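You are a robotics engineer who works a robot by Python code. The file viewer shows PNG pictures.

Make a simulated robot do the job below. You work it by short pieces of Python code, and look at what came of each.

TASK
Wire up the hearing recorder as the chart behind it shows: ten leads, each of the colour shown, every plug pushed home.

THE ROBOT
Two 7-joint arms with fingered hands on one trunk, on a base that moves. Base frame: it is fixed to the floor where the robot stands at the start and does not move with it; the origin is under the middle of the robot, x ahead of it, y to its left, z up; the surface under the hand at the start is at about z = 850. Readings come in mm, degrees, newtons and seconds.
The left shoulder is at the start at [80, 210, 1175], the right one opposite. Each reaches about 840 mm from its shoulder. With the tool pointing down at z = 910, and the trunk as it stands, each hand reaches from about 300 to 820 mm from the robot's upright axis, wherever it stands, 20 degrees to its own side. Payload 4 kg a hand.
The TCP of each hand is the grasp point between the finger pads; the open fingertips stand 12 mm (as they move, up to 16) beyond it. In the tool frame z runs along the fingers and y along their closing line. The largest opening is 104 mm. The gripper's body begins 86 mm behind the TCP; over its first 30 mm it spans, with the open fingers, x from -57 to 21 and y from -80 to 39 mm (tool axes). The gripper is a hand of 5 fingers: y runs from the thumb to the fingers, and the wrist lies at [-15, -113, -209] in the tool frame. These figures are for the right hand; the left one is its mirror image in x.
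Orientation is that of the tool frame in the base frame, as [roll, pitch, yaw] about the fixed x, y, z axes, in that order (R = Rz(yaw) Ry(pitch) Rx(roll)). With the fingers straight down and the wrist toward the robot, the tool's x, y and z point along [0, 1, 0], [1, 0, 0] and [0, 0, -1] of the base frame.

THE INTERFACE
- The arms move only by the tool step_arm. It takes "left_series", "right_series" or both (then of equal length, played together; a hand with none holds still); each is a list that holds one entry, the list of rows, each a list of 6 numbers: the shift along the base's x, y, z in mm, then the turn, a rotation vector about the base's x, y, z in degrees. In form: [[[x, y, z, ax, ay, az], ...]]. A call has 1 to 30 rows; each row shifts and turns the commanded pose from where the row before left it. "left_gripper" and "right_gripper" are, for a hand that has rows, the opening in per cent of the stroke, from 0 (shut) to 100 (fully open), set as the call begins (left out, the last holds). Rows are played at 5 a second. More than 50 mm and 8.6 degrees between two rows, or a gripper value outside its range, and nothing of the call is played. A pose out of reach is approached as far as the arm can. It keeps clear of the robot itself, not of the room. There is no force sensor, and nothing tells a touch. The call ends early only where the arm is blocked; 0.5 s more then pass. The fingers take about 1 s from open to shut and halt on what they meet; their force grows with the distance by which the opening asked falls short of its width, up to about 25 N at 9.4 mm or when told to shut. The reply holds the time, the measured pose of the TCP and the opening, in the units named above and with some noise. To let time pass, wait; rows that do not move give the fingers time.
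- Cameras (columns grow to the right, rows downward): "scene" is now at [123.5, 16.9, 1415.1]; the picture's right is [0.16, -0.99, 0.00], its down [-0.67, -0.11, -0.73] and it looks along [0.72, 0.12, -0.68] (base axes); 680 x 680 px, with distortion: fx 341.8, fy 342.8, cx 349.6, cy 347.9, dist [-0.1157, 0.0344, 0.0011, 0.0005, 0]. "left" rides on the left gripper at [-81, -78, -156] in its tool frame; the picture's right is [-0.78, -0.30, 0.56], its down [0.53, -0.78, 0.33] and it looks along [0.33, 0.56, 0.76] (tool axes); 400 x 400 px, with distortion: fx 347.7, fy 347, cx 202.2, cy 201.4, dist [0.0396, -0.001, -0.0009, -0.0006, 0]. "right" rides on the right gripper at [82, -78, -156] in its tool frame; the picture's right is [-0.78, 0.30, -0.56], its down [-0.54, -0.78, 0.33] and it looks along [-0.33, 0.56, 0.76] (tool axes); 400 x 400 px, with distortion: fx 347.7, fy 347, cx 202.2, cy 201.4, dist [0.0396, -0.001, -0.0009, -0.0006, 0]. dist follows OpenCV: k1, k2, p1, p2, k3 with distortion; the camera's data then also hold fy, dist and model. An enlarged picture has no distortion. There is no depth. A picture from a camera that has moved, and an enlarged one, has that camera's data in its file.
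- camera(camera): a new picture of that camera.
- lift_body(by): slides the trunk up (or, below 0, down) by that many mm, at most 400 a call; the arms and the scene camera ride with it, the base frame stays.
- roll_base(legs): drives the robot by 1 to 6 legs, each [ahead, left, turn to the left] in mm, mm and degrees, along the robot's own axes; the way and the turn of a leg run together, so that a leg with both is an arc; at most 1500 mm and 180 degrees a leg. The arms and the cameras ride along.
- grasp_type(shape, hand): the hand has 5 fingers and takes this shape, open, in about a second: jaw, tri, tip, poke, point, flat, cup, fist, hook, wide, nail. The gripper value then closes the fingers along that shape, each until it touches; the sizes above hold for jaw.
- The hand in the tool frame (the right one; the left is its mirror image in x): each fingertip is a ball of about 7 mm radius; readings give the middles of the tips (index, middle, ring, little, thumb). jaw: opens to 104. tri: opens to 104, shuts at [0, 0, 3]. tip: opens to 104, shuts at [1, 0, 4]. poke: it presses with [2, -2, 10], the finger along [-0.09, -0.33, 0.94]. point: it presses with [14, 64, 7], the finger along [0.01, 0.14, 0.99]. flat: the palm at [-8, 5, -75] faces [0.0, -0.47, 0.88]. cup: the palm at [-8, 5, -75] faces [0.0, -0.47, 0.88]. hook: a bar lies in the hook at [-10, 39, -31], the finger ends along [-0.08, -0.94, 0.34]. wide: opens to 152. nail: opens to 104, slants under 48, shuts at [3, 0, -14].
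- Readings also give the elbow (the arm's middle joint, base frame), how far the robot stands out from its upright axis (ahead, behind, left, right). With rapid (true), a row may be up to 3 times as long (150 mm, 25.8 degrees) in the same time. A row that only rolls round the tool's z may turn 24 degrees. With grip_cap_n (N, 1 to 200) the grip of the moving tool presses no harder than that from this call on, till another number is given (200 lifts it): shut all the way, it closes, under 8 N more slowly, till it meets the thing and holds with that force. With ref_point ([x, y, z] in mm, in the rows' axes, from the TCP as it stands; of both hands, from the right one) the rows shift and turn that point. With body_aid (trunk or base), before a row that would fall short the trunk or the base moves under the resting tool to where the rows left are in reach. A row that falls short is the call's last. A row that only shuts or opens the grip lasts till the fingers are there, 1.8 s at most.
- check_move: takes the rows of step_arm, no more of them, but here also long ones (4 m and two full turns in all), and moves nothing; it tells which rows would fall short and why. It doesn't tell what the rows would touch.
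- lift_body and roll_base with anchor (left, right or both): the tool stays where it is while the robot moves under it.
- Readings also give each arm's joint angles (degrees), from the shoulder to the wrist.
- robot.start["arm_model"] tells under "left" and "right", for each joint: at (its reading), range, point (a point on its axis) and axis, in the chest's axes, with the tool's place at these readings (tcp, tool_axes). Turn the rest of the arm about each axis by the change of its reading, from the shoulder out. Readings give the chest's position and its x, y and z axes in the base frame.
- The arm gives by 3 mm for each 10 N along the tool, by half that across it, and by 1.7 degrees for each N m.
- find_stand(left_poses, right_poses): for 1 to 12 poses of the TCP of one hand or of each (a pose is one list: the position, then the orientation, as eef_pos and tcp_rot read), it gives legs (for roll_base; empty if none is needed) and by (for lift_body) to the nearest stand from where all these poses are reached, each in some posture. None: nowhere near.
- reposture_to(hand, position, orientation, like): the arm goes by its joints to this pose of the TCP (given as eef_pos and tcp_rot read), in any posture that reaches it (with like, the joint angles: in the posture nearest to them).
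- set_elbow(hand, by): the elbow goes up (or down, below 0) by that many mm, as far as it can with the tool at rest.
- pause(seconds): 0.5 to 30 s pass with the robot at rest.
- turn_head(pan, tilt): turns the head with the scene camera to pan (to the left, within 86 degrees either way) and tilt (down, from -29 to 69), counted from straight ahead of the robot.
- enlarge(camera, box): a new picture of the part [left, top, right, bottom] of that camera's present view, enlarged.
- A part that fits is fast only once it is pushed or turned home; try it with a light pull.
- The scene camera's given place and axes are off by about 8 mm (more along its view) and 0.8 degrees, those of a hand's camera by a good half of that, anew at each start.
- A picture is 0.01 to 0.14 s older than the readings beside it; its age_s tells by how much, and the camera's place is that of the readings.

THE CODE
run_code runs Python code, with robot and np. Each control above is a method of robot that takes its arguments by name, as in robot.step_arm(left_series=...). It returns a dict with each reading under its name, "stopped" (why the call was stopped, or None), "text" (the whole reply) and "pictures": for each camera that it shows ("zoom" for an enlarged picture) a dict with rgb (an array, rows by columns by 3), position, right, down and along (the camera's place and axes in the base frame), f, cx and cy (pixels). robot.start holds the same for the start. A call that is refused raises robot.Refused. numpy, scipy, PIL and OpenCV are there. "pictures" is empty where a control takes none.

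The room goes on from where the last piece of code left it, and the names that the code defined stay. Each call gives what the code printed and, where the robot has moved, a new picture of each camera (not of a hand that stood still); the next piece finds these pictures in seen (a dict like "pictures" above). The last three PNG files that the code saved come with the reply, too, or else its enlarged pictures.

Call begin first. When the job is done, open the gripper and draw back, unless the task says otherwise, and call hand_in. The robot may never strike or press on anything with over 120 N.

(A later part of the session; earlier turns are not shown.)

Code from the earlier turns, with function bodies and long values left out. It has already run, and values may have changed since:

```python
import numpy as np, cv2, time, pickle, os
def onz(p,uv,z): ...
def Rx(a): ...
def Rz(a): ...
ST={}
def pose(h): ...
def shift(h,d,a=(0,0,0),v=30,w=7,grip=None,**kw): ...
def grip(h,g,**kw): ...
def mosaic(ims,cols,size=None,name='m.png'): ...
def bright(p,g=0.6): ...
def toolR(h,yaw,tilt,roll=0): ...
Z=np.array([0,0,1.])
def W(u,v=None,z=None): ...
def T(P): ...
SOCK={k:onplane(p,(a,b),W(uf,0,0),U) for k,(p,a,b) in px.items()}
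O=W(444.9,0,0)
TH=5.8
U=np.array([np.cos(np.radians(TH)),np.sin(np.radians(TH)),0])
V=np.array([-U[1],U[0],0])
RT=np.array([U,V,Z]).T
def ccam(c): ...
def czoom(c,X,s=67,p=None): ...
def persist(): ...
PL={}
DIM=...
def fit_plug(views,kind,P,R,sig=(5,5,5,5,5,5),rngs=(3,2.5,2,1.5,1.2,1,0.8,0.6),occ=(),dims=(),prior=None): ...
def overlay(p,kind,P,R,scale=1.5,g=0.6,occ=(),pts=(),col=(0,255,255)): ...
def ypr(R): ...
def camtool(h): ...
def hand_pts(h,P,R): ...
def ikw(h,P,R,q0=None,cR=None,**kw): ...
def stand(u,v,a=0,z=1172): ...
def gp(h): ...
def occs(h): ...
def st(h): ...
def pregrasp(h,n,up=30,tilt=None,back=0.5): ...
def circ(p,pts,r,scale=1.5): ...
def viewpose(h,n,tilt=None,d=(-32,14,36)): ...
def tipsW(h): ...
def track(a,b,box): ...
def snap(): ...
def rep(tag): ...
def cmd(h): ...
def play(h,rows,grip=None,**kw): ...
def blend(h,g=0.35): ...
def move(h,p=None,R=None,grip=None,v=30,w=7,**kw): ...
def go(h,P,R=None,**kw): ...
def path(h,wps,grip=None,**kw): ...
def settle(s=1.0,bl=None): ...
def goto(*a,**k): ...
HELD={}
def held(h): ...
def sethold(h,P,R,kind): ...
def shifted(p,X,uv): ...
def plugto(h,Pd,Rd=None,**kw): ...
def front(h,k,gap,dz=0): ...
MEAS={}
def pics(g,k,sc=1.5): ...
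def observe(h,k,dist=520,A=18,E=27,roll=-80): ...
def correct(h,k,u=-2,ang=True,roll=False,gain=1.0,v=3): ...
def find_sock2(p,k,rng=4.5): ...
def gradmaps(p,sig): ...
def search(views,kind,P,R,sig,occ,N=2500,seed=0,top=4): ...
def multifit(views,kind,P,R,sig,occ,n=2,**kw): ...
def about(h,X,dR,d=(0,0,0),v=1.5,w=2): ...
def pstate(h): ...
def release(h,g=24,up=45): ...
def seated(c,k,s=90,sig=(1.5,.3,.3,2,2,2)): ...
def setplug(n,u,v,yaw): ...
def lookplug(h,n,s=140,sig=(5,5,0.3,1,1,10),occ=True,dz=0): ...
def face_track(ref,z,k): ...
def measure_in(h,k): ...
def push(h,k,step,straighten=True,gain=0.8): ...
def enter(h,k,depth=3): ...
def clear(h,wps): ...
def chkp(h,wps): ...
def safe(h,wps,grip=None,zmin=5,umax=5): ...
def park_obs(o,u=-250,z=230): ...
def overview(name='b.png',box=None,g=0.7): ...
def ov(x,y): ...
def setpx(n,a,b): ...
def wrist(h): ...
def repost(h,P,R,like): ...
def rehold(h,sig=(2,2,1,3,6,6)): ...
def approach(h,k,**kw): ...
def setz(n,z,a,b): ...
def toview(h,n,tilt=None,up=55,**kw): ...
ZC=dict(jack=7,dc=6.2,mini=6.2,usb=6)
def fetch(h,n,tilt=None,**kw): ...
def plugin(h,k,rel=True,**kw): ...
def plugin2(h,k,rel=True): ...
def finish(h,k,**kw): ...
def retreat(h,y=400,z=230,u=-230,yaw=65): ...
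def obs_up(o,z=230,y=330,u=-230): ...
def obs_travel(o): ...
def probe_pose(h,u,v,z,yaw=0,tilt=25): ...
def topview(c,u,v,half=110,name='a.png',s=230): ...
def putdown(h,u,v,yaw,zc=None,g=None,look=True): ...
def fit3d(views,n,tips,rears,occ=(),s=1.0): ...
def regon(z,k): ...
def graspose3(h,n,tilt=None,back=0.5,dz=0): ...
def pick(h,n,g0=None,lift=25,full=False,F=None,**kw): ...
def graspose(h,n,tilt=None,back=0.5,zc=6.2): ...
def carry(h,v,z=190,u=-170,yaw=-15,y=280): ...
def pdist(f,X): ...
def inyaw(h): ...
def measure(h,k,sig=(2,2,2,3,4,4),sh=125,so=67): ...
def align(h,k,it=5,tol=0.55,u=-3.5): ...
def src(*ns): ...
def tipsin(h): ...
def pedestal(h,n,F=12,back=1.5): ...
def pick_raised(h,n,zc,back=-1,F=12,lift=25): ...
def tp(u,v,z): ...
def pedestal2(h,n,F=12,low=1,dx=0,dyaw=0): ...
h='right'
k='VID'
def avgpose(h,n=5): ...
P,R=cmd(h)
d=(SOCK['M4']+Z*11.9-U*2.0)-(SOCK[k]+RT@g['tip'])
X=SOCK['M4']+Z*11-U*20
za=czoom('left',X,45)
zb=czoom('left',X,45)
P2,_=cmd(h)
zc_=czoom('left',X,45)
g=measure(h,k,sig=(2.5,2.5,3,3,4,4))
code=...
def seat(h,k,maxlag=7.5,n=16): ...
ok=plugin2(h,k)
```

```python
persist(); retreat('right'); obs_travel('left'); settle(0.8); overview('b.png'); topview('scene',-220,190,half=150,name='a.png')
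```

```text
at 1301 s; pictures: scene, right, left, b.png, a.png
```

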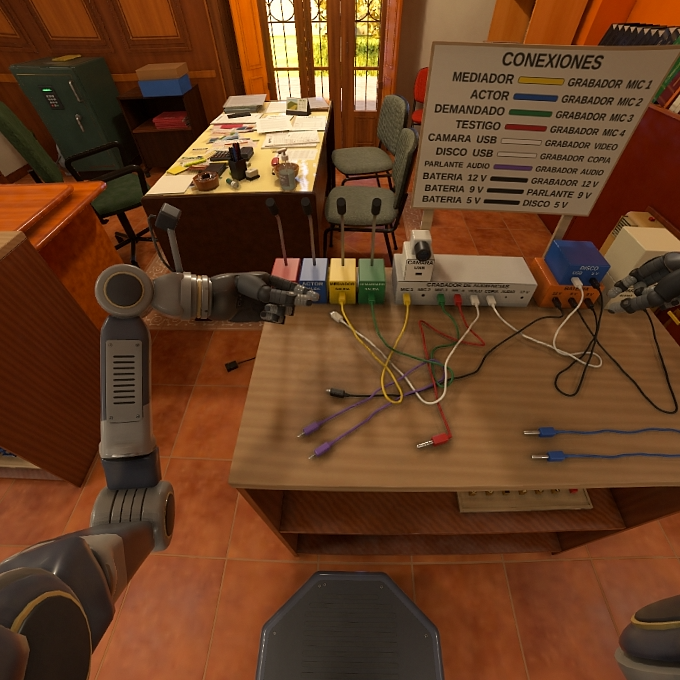

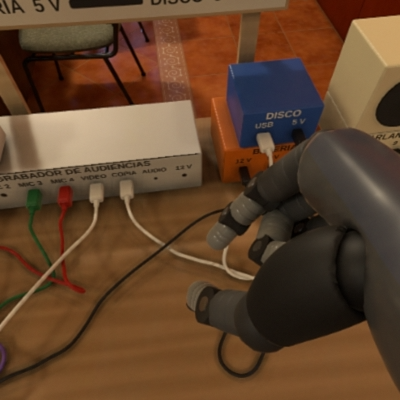

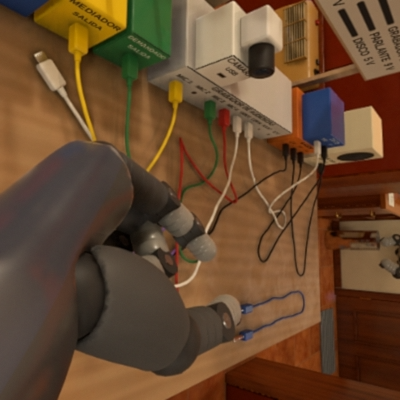

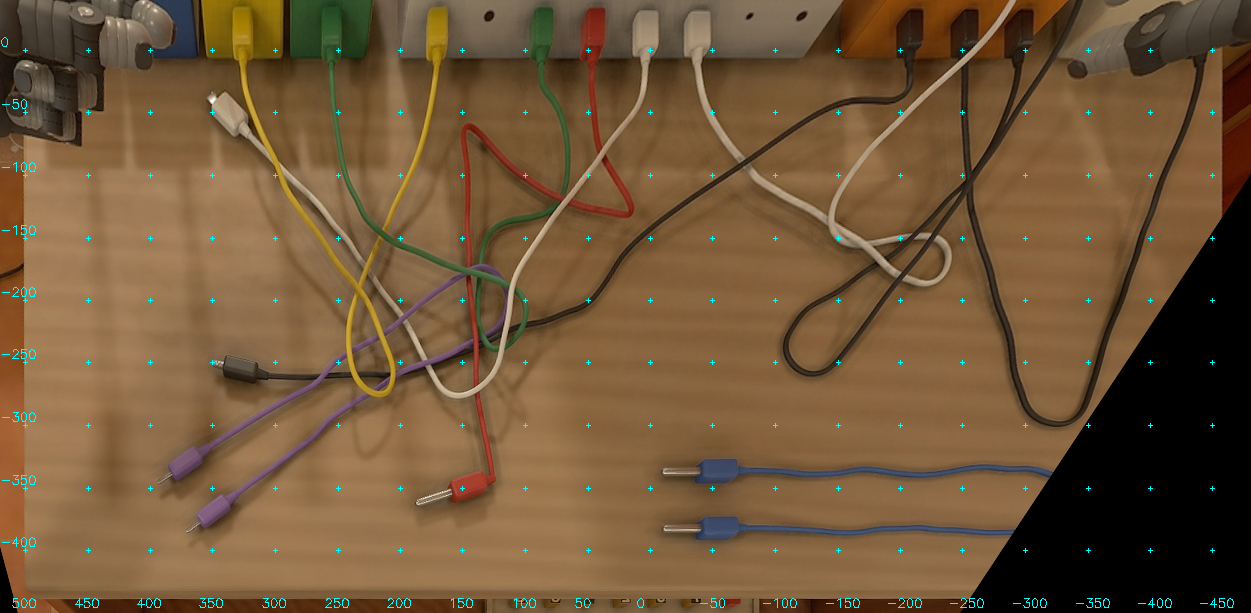

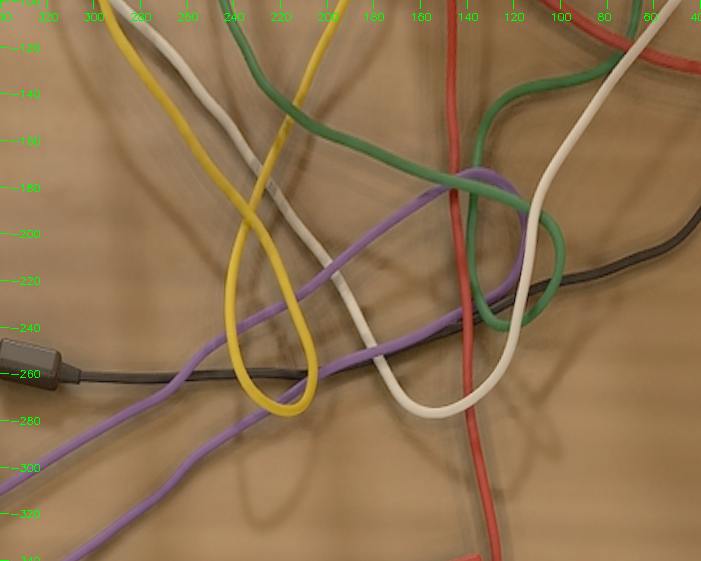

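```python
p=ccam('scene')
for px,z in [((82,487),0),((132,374),0),((24,232),850)]: print(T(onz(p,px,z)).round())
goto(-738,500); setpx('p1',(186,463),(159,483)); setpx('p2',(214,511),(187,532))
h='right'; f=toview(h,'p1'); z=f['view']
g=fit_plug([z],'mini',f['P'],f['R'],sig=(5,5,0.3,1,1,10),occ=occs(h),dims=('L','W','H','Lp')); print(DIM['mini'],g['q'])
mosaic([f['im'],overlay(z,'mini',g['P'],g['R'],occ=occs(h),scale=1.2)],2,name='a.png')
```

```text
[-208. 1450. -854.]
[ 385. 1469. -854.]
[ 374. 1441.   -4.]
base [-739.83  499.35    0.  ]
p1 [-330.  371.] 127
p2 [-369.  349.] 128
right tcp [-322.   334.5   46.6] w 24.2 q [ 69.  34. -61.  97.  82. -89.  -9.] elb [-615.  136.   67.]
p1 C [-328.4  367.2    6.5] ypr [124.   -0.1  -0.1] q [0.45] [171] moved [ 2. -4. -0.]
{'L': 32.1784527675891, 'W': 11.226707442691806, 'H': 12.055156498740104, 'r': 2.2, 'Lp': 13.426502838218449, 'a': 1.75, 'b': 1.75, 'c': 0.6} [0.68]
at 1308 s; pictures: scene, right, left, a.png
```

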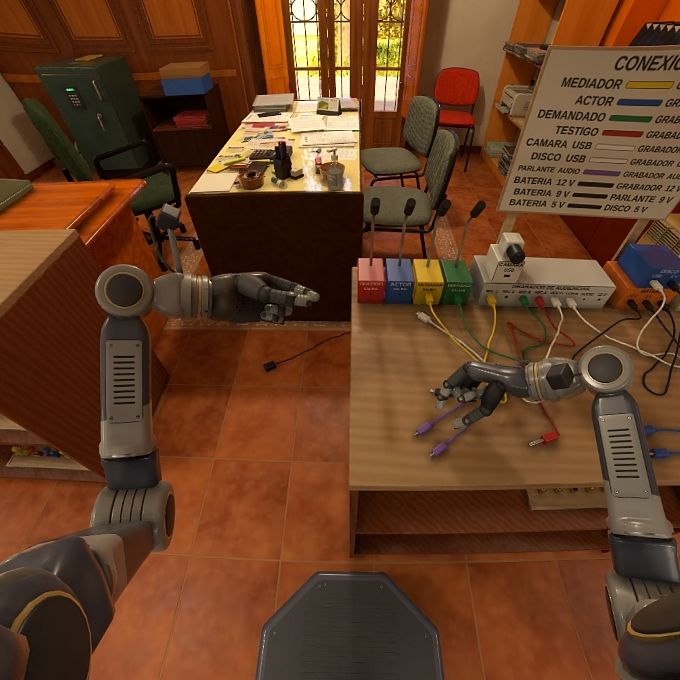

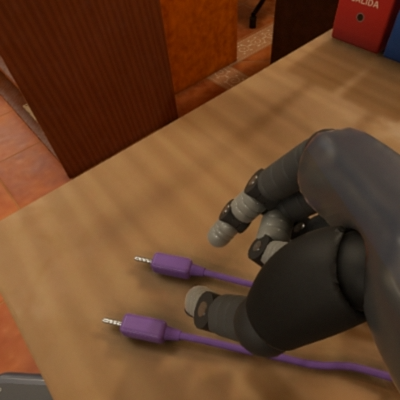

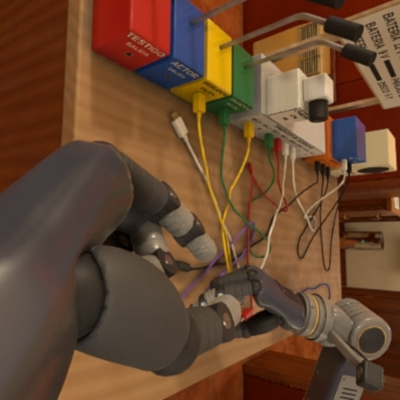

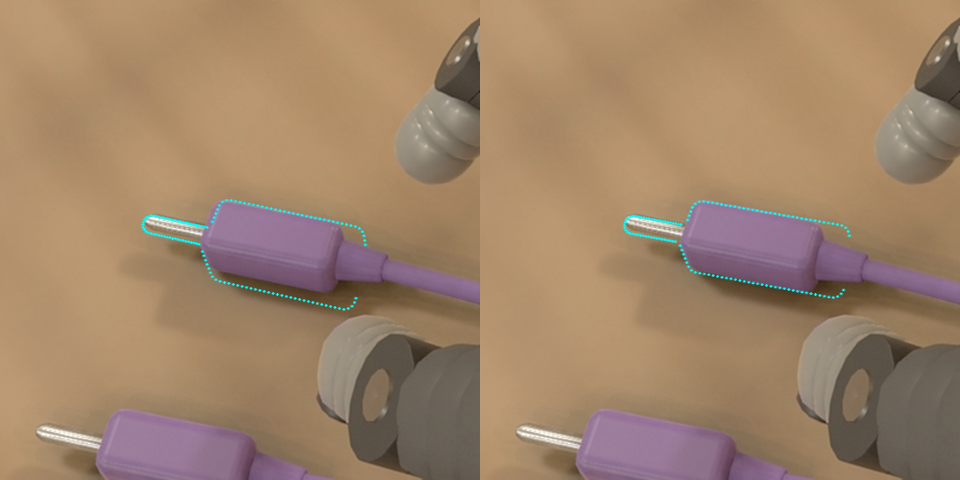

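```python
res=[];ims=[]
for n in ('p1','p2'):
    DIM['mini'].update(L=26.7,W=11.4,H=11.4,Lp=13.5)
    f=lookplug(h,n); z=f['view']
    for it in range(2):
        C=f['P']-f['R'][:,0]*DIM['mini']['L']/2; C[2]=O[2]+DIM['mini']['H']/2; R0=Rz(TH+ypr(f['R'])[0])
        f=fit_plug([z],'mini',C+R0[:,0]*DIM['mini']['L']/2,R0,sig=(3,3,0.1,0.5,0.5,5),occ=occs(h),dims=('L','W','H','Lp'),rngs=(1.5,1.2,1,0.8,0.6))
    print({k:round(v,2) for k,v in DIM['mini'].items()},f['q']); res.append([DIM['mini'][k] for k in ('L','W','H','Lp')]); ims.append(overlay(z,'mini',f['P'],f['R'],occ=occs(h)))
mosaic(ims,2,name='a.png')
```

```text
p1 C [-329.   370.7    5.7] ypr [125.1  -0.1   0.3] q [0.65] [150] moved [ 1.4 -0.5  0. ]
{'L': 26.78, 'W': 11.47, 'H': 11.52, 'r': 2.2, 'Lp': 12.89, 'a': 1.75, 'b': 1.75, 'c': 0.6} [0.66]
p2 C [-366.9  348.4    5.7] ypr [126.9  -0.1   0.4] q [0.65] [149] moved [ 1.9 -0.4  0. ]
{'L': 26.63, 'W': 11.48, 'H': 11.55, 'r': 2.2, 'Lp': 12.88, 'a': 1.75, 'b': 1.75, 'c': 0.6} [0.65]
at 1308 s; pictures: a.png
```

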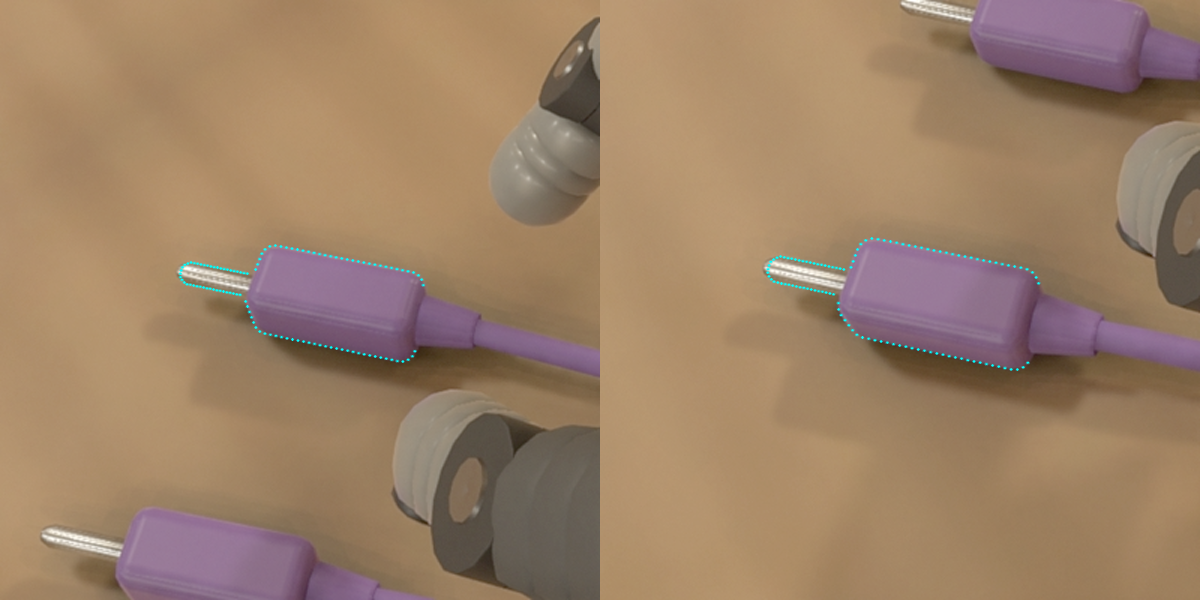

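```python
DIM['mini'].update(L=26.7,W=11.5,H=11.5,Lp=13.1,a=1.62,b=1.62); ZC['mini']=5.8
f=lookplug(h,'p1'); ims=[f['im']]
if f['q'][0]>0.6:
    PL['p1'].update(P=f['C'],yaw=ypr(f['R'])[0]+TH,fit=f); ims.append(pick(h,'p1',zc=5.8,F=12))
mosaic(ims,len(ims),name='a.png')
```

```text
p1 C [-329.   370.8    5.7] ypr [125.3  -0.   -0. ] q [0.67] [147] moved [ 1.4 -0.4 -0. ]
picked: z lag -0.1 w 6.5 ypr [123.1   0.7  -1.2] q [0.93] tips in plug [[-14.7, -11.4, -0.9], [-15.3, 11.0, 0.2]] tool [0.9, 8.8, 4.5] [0.9, -13.6, 2.7]
at 1316 s; pictures: scene, right, a.png
```

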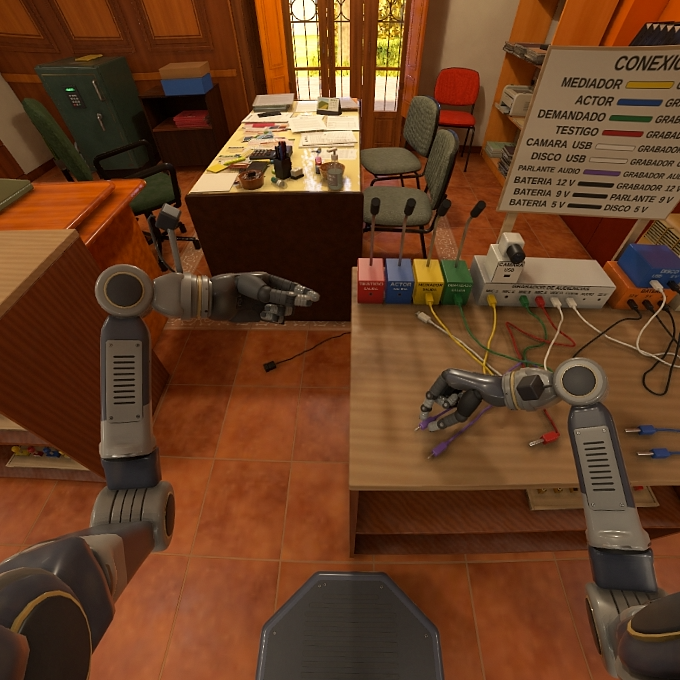

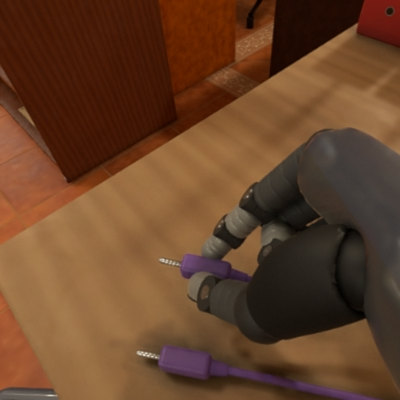

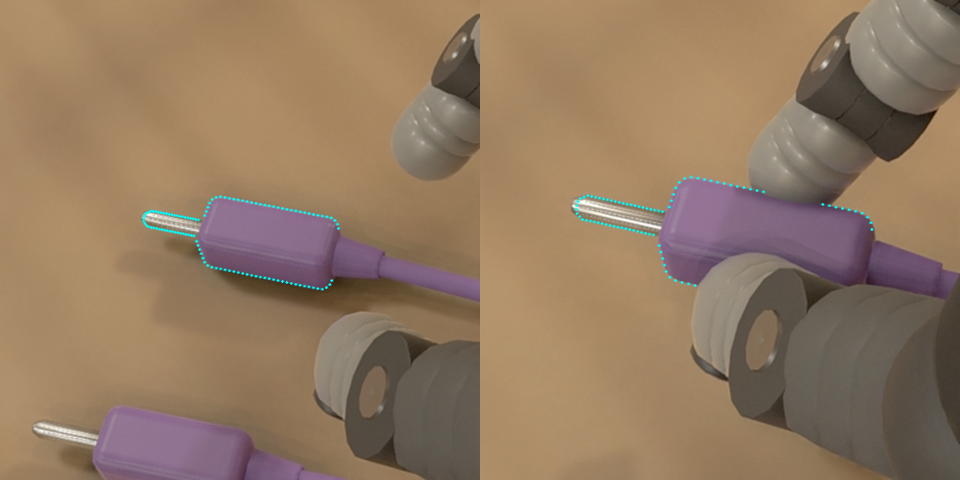

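```python
DIM['mini'].update(Lp=13.5,c=0.8)
safe(h,[(W(-375,330,60),toolR(h,TH+122,40),12,5),(W(-405,280,90),toolR(h,TH+118,40),12,5)]); goto(-738,290); st(h)
overview('b.png'); topview('scene',-240,170,half=150,name='a.png')
```

```text
base [-743.7   284.13    0.3 ]
right tcp [-401.3   67.9   89.7] w 5.9 q [  89.   31.  -60.  112.   86. -104.   -4.] elb [-673.  -70.   53.]
at 1321 s; pictures: scene, right, left, b.png, a.png
```

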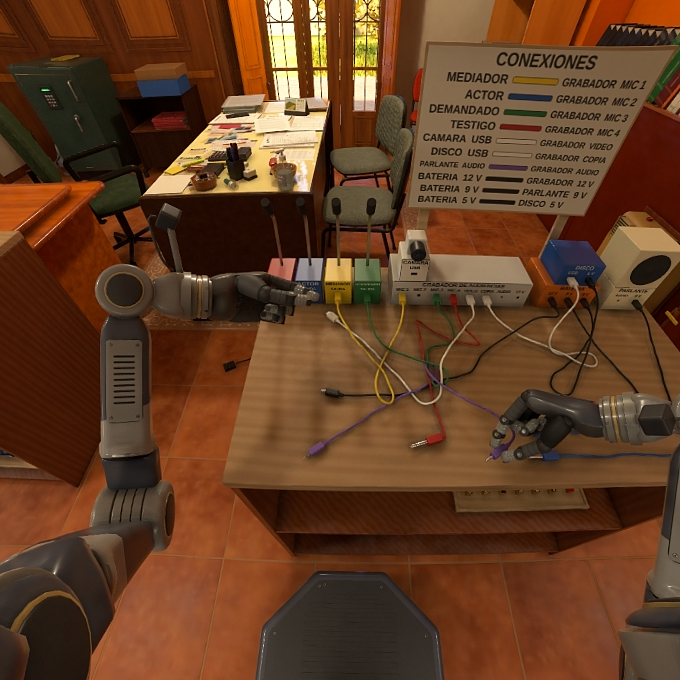

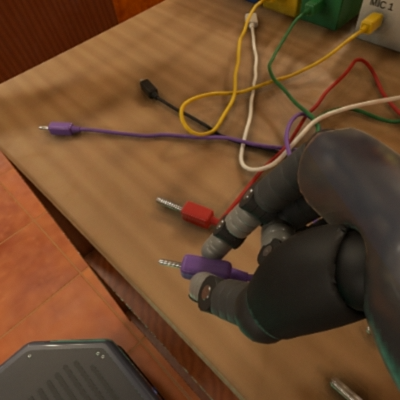

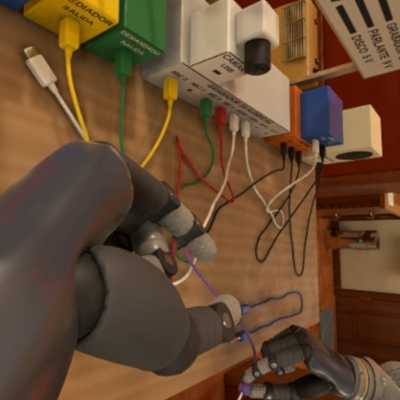

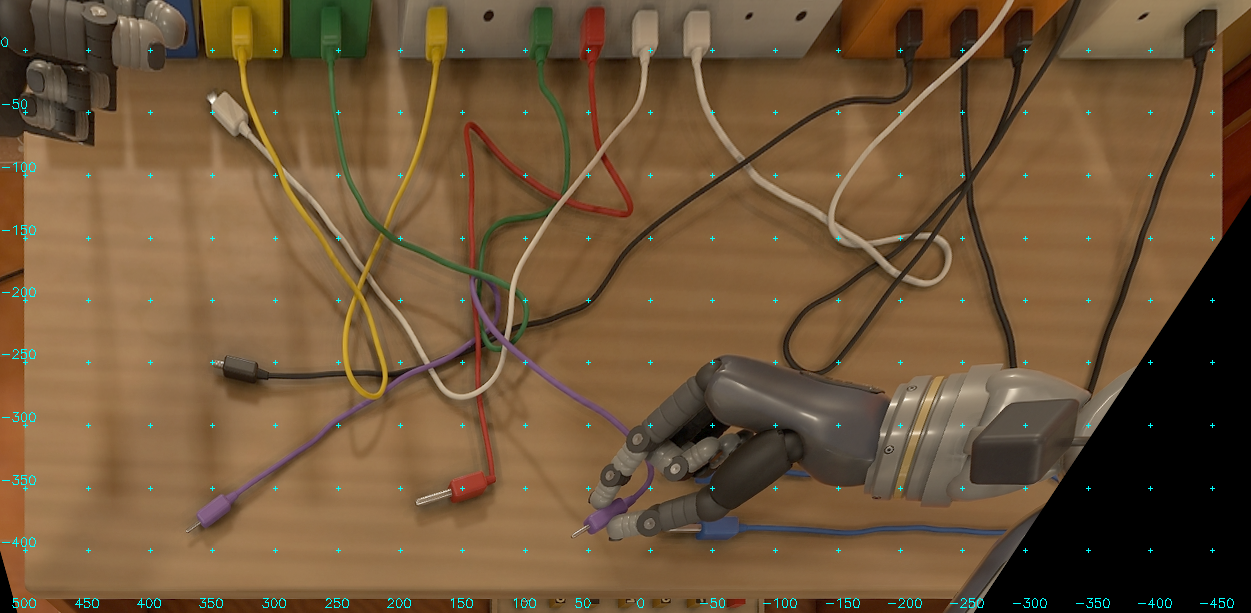

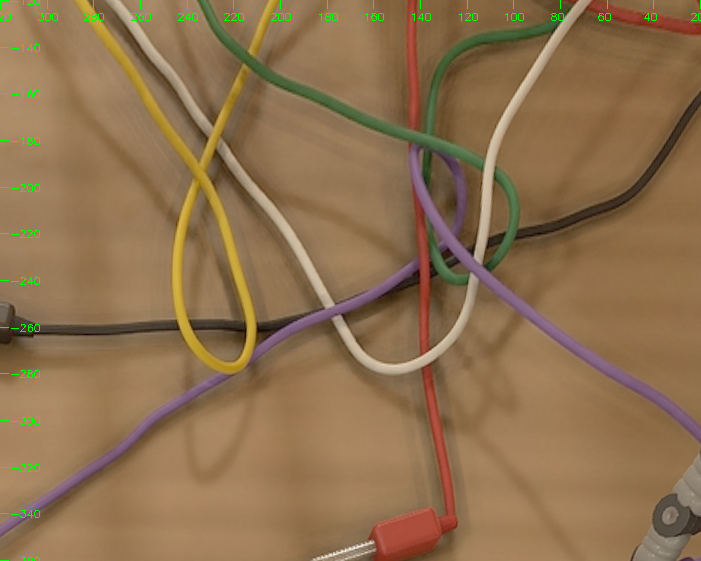

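```python
safe(h,[(W(-300,30,115),toolR(h,TH+85,40),15,6)])
g=carry(h,-64,z=120,u=-190); st(h); k='AUD'
ok=approach(h,k); print(ok)
if ok: ok=align(h,k); print(ok,tipsin(h).tolist()); mosaic(pics(MEAS[h],k,1.5),2,name='a.png')
```

```text
base [-733.91  217.2    -0.1 ]
rehold q [0.8] turned [-1.  -2.   0.1] shift [-1.2  1.9  0.1] w 5.4
right tcp [-185.3  -64.4  120.5] w 5.4 q [ 47.  38. -59. 113.  -6. -98. 103.] elb [-543. -130.   81.]
rehold q [0.99] turned [-0.7  0.  -0.1] shift [-0.2 -1.5  0.1] w 7.9
right tcp [-37.4 -69.2  31.6] w 7.2 q [ 20.  53. -51.  62. -10. -85. 127.] elb [-438.  -80.  128.]
True
tip [-6.61 -1.54 -3.55] ypr [ 1.  -3.   1.1] q [0.87 0.61] | side 0.83 hold 0.97 [-1.6  1.3] 
tip [-3.59  0.43  0.07] ypr [-1.1 -1.1  1.5] q [0.75 0.55] | side 0.83 hold 0.95 [-1.   1.3] 
True [[-15.8, -12.2, 0.6], [-15.1, 10.2, 2.6]]
at 1339 s; pictures: scene, right, left, a.png
```

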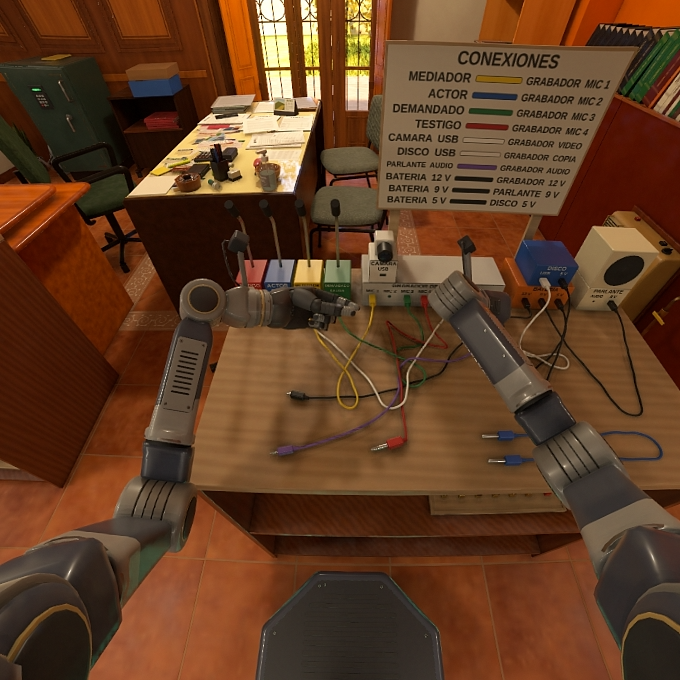

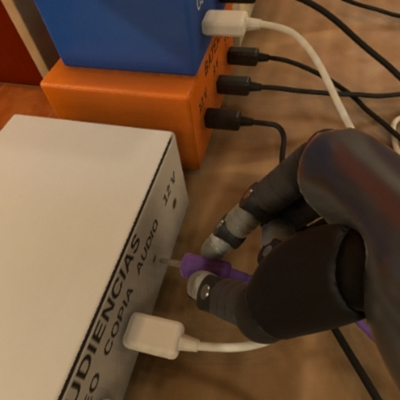

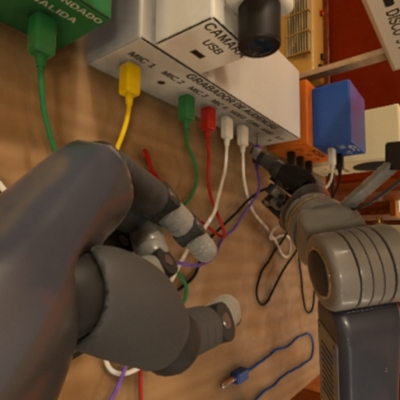

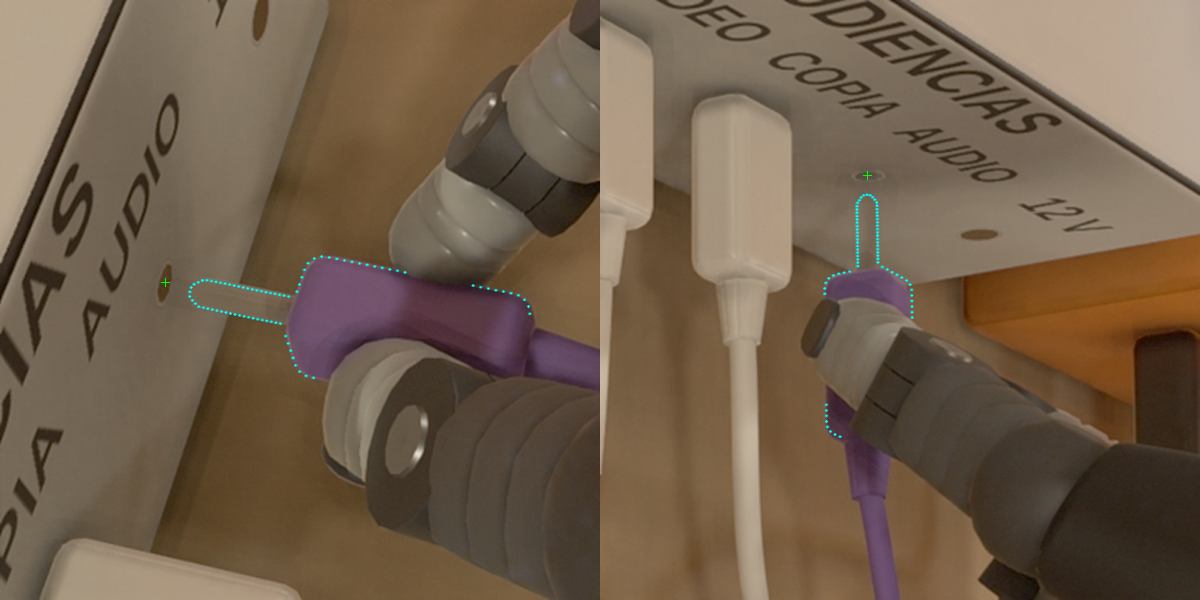

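```python
ok=plugin2(h,k); print(ok)
```

```text
tip [-3.59  0.37 -0.  ] ypr [-1.3 -1.3  2.3] q [0.74 0.53] | side 0.82 hold 0.94 [-1.   1.3] 
 gap 11.47 off [-0.3  0. ] ypr [-1.2 -2.7  3.2] q [0.81 0.76] trk 0.99 lag [-0.4  1.2  0.7] thx 0.8 
 gap 9.77 off [-0.1  0. ] ypr [ 0.3 -0.4  4.5] q [0.78 0.73] trk 0.98 lag [-0.8 -0.4 -1.3] thx 0.8 
 gap 7.07 off [-0.1 -0.1] ypr [-1.  -1.4  3.8] q [0.88 0.86] trk 0.98 lag [-1.9  0.9  1.3] thx 0.8 
 gap 5.07 off [-0.3  0.1] ypr [ 0.3 -2.4  3.2] q [0.84 0.77] trk 0.96 lag [-3.9  1.4  1.1] thx 0.5 
 gap 0.72 off [0.  0.4] ypr [ 0.9 -1.2  2.9] q [1.   0.91] trk 0.97 lag [-4.7  0.7  1.5] thx 0.6 
 gap 0.62 off [-0.   0.4] ypr [ 0.3 -0.8  2.9] q [0.97 0.88] trk 0.97 lag [-6.1  0.8  1.3] thx 0.6 
home
after release gap 0.36 [ 0.2 -0.3  3.5] [0.92] trk 0.93
True
at 1354 s; pictures: scene, right, a.png
```

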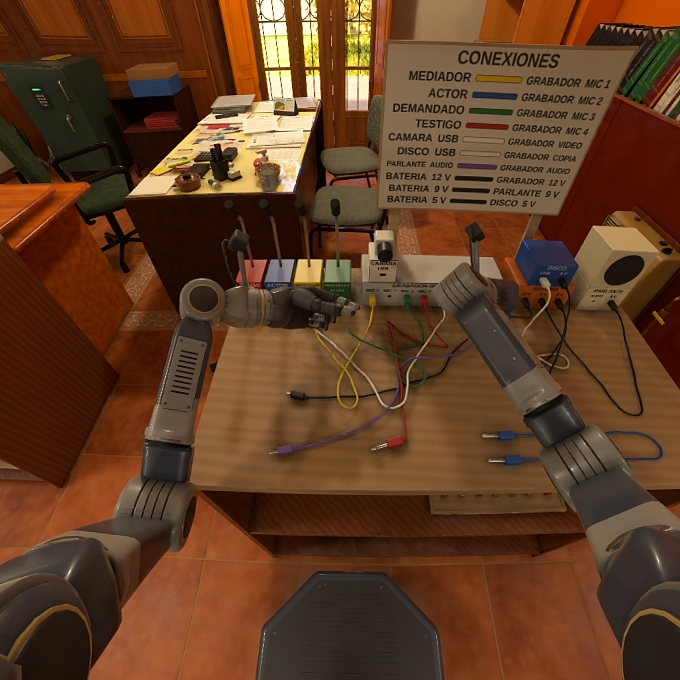

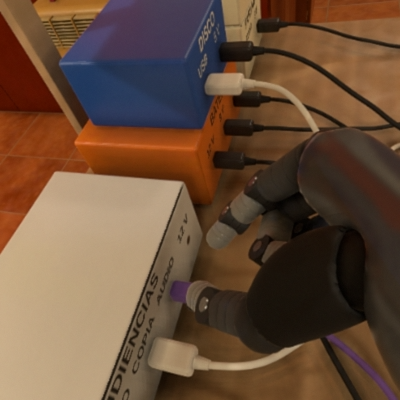

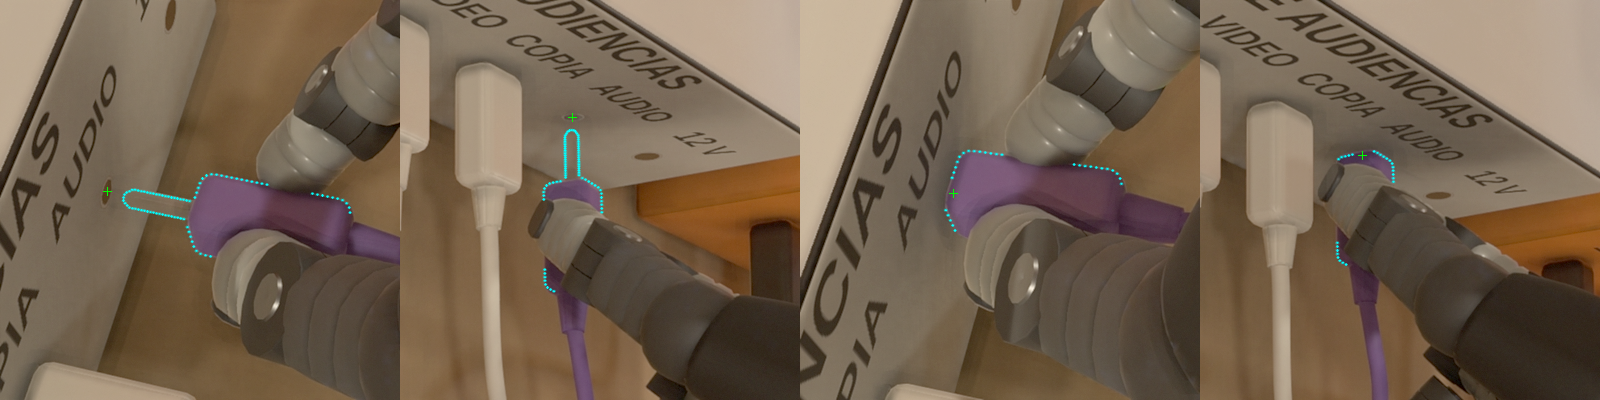

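```python
retreat('right'); obs_travel('left'); goto(-738,310); overview('b.png'); topview('scene',-210,150,half=130,name='a.png')
```

```text
base [-735.    310.39    0.2 ]
at 1362 s; pictures: scene, right, left, b.png, a.png
```

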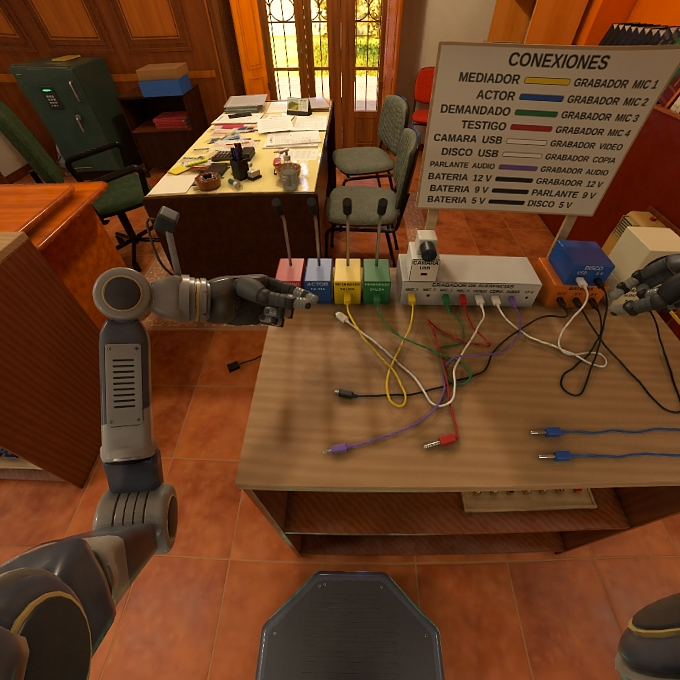

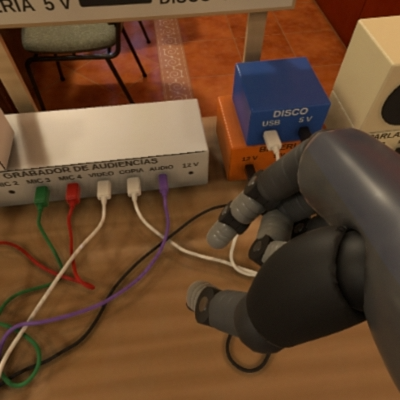

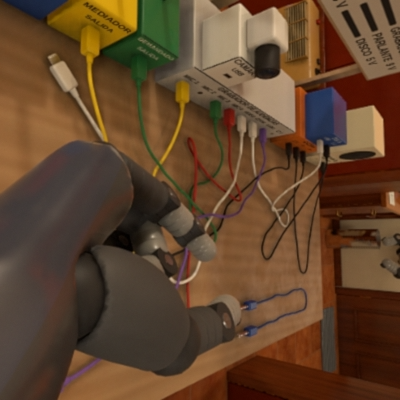

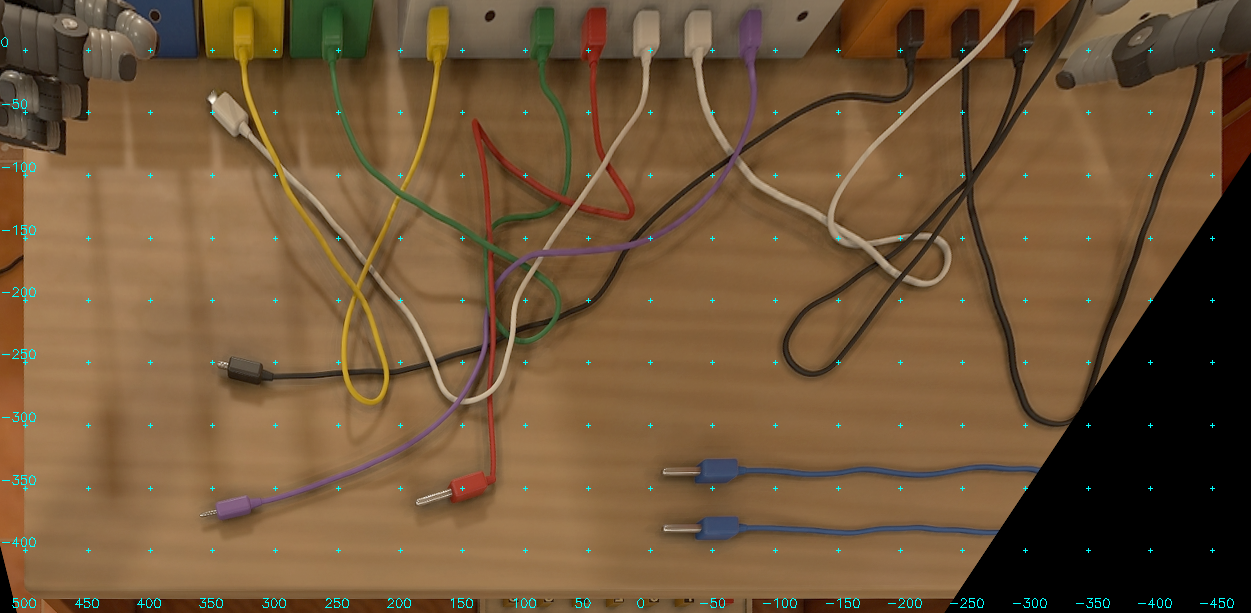

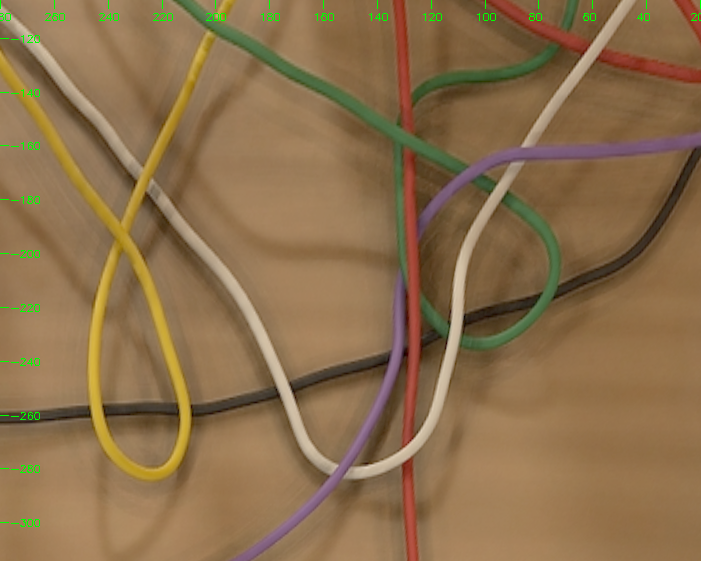

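```python
setpx('r1',(469,487),(418,502)); h='right'
f=toview(h,'r1'); ims=[f['im']]
if f['q'][0]>0.62:
    PL['r1'].update(P=f['C'],yaw=ypr(f['R'])[0]+TH,fit=f); ims.append(pick(h,'r1',zc=7))
mosaic(ims,len(ims),name='a.png')
```

```text
r1 [-350.  145.] 106
right tcp [-352.6  107.    46. ] w 26.9 q [ 83.  13. -53. 113.  65. -98.  -6.] elb [-666.   45.   28.]
r1 C [-350.2  143.3    7.1] ypr [107.2  -0.4  -0.3] q [0.72] [235] moved [-0.6 -1.5 -0.1]
picked: z lag 1.3 w 6.5 ypr [136.9  -8.7   0.5] q [0.5] tips in plug [[-17.3, -9.9, 4.8], [-15.0, 11.8, -4.2]] tool [1.9, 5.4, 3.1] [-12.3, -13.4, 2.3]
at 1373 s; pictures: scene, right, a.png
```

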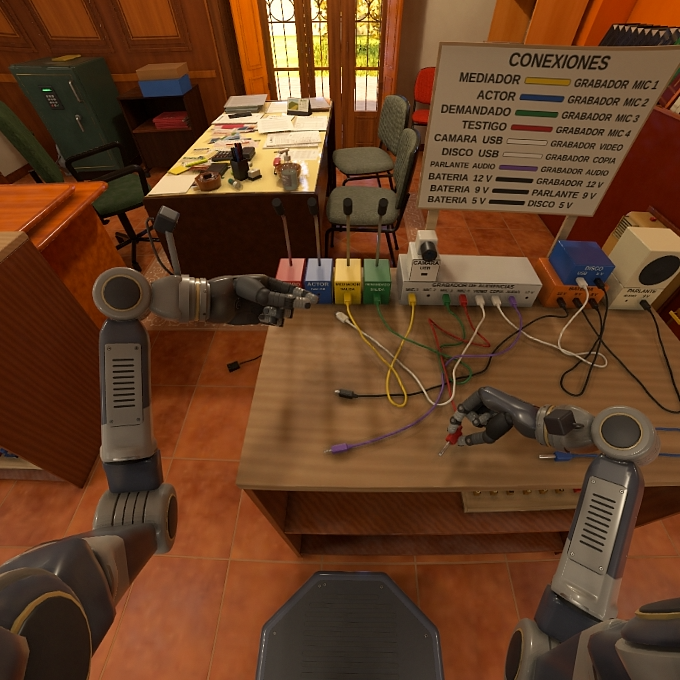

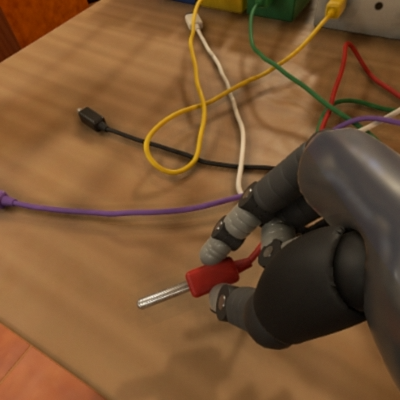

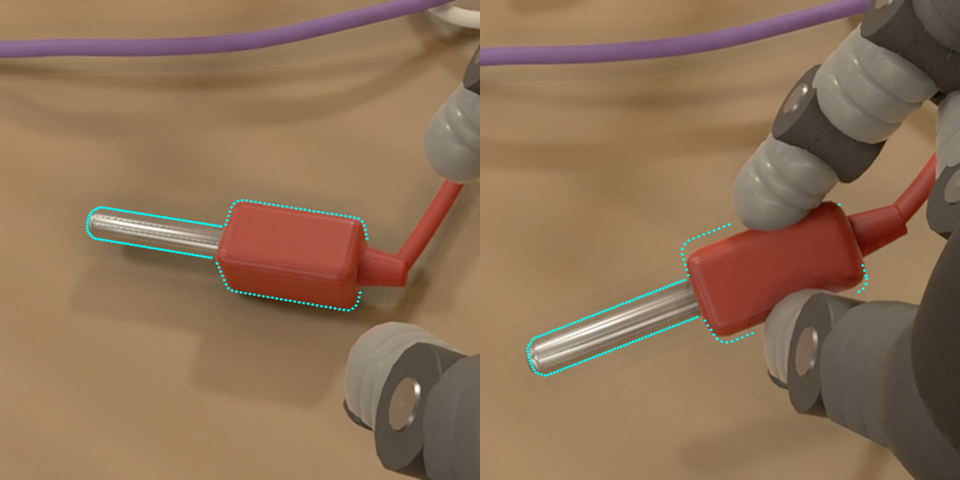

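```python
zt=T(tipsW(h)[[0,4]])[:,2]; print(zt)
shift(h,-Z*(zt.min()-7.5),v=4); settle(0.5); grip(h,30,grip_cap_n=200); settle(0.6); HELD.pop(h)
setplug('r1',-351,143,130)
P=cmd(h)[0]; Pv,Rv=viewpose(h,'r1'); path(h,[(P+Z*24,None,6,4),(Pv,Rv,12,5)]); settle(0.7,h)
f=lookplug(h,'r1',sig=(8,8,.3,1,1,16)); mosaic([f['im']],1,name='a.png')
```

```text
[34.32 25.22]
r1 C [-351.4  138.1    7.2] ypr [140.3   0.   -0.2] q [0.49] [242] moved [-0.4 -4.9 -0. ]
at 1380 s; pictures: scene, right, a.png
```

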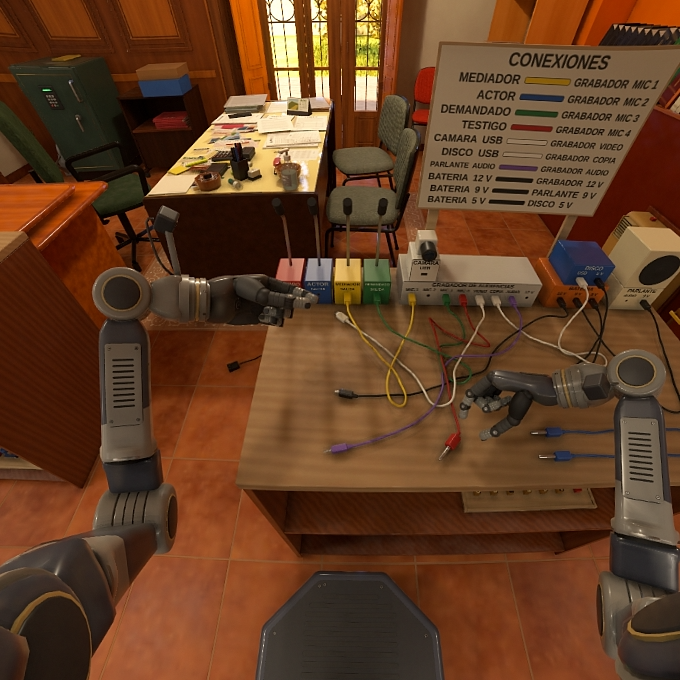

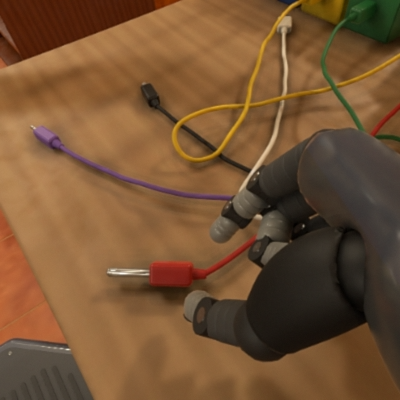

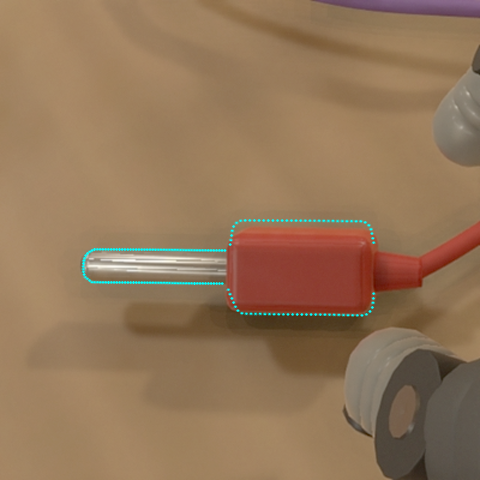

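```python
settle(1.5); z=czoom(h,W(-355,142,8),140); best=None
for ro in (-45,-30,-15,0,15,30):
    R0=Rz(TH+140)@Rx(ro); C=W(-351.4,138.1,7.2+2*abs(np.sin(np.radians(2*ro))))
    f=multifit([z],'jack',C+R0[:,0]*13.5,R0,(4,4,1,8,3,5),occs(h)); print(ro,ypr(f['R']).round(1),f['q'],T(f['P']-f['R'][:,0]*13.5).round(1))
    if best is None or f['sc']>best['sc']: best=f
z2=czoom('scene',W(-355,142,8),40)
mosaic([overlay(z,'jack',best['P'],best['R'],1.3),bright(z2)],2,size=520,name='a.png')
```

```text
-45 [139.1  -0.4 -39.3] [0.72] [-352.   137.2    8.2]
-30 [139.1  -0.5 -38.9] [0.73] [-352.   137.1    8.4]
-15 [138.5  -0.7 -13.4] [0.64] [-352.2  137.3    7.8]
0 [138.6  -0.6 -12.5] [0.66] [-352.2  137.9    6.9]
15 [139.1  -0.5  50.1] [0.72] [-352.   137.3    8.1]
30 [138.8  -1.1  51.1] [0.73] [-352.1  136.7    9.2]
at 1382 s; pictures: scene, a.png
```

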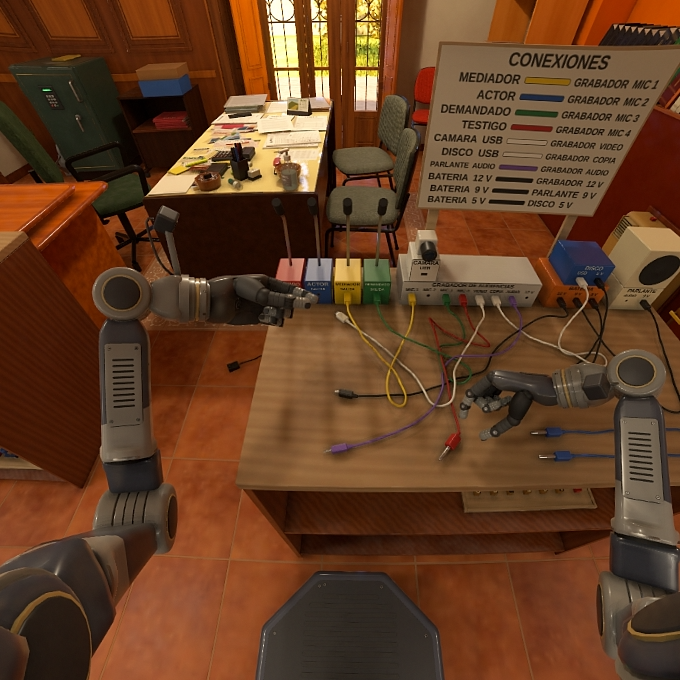

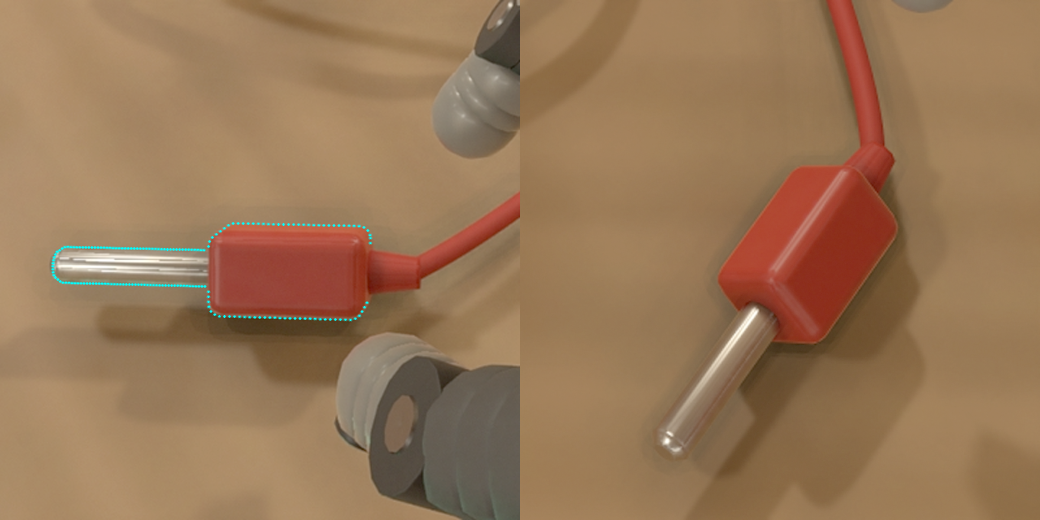

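```python
setplug('r1',-352,137.5,139)
P,R=graspose(h,'r1',zc=14); n=Rz(TH+139)[:,1]
safe(h,[(P+Z*20,R,12,5),(P,R,5,4),(P-n*15,R,2.5,4),(P-n*8,R,3,4),(P-n*4+Z*22,R,8,4)],grip=34,zmin=-5)
setplug('r1',-348,143,139); Pv,Rv=viewpose(h,'r1'); path(h,[(Pv,Rv,12,5)]); settle(0.8,h)
f=lookplug(h,'r1',sig=(8,8,.3,1,1,16)); mosaic([f['im']],1,name='a.png')
```

```text
r1 C [-354.7  133.8    7.1] ypr [147.7  -0.1  -0.5] q [0.67] [239] moved [-6.7 -9.2 -0.1]
at 1388 s; pictures: scene, right, a.png
```

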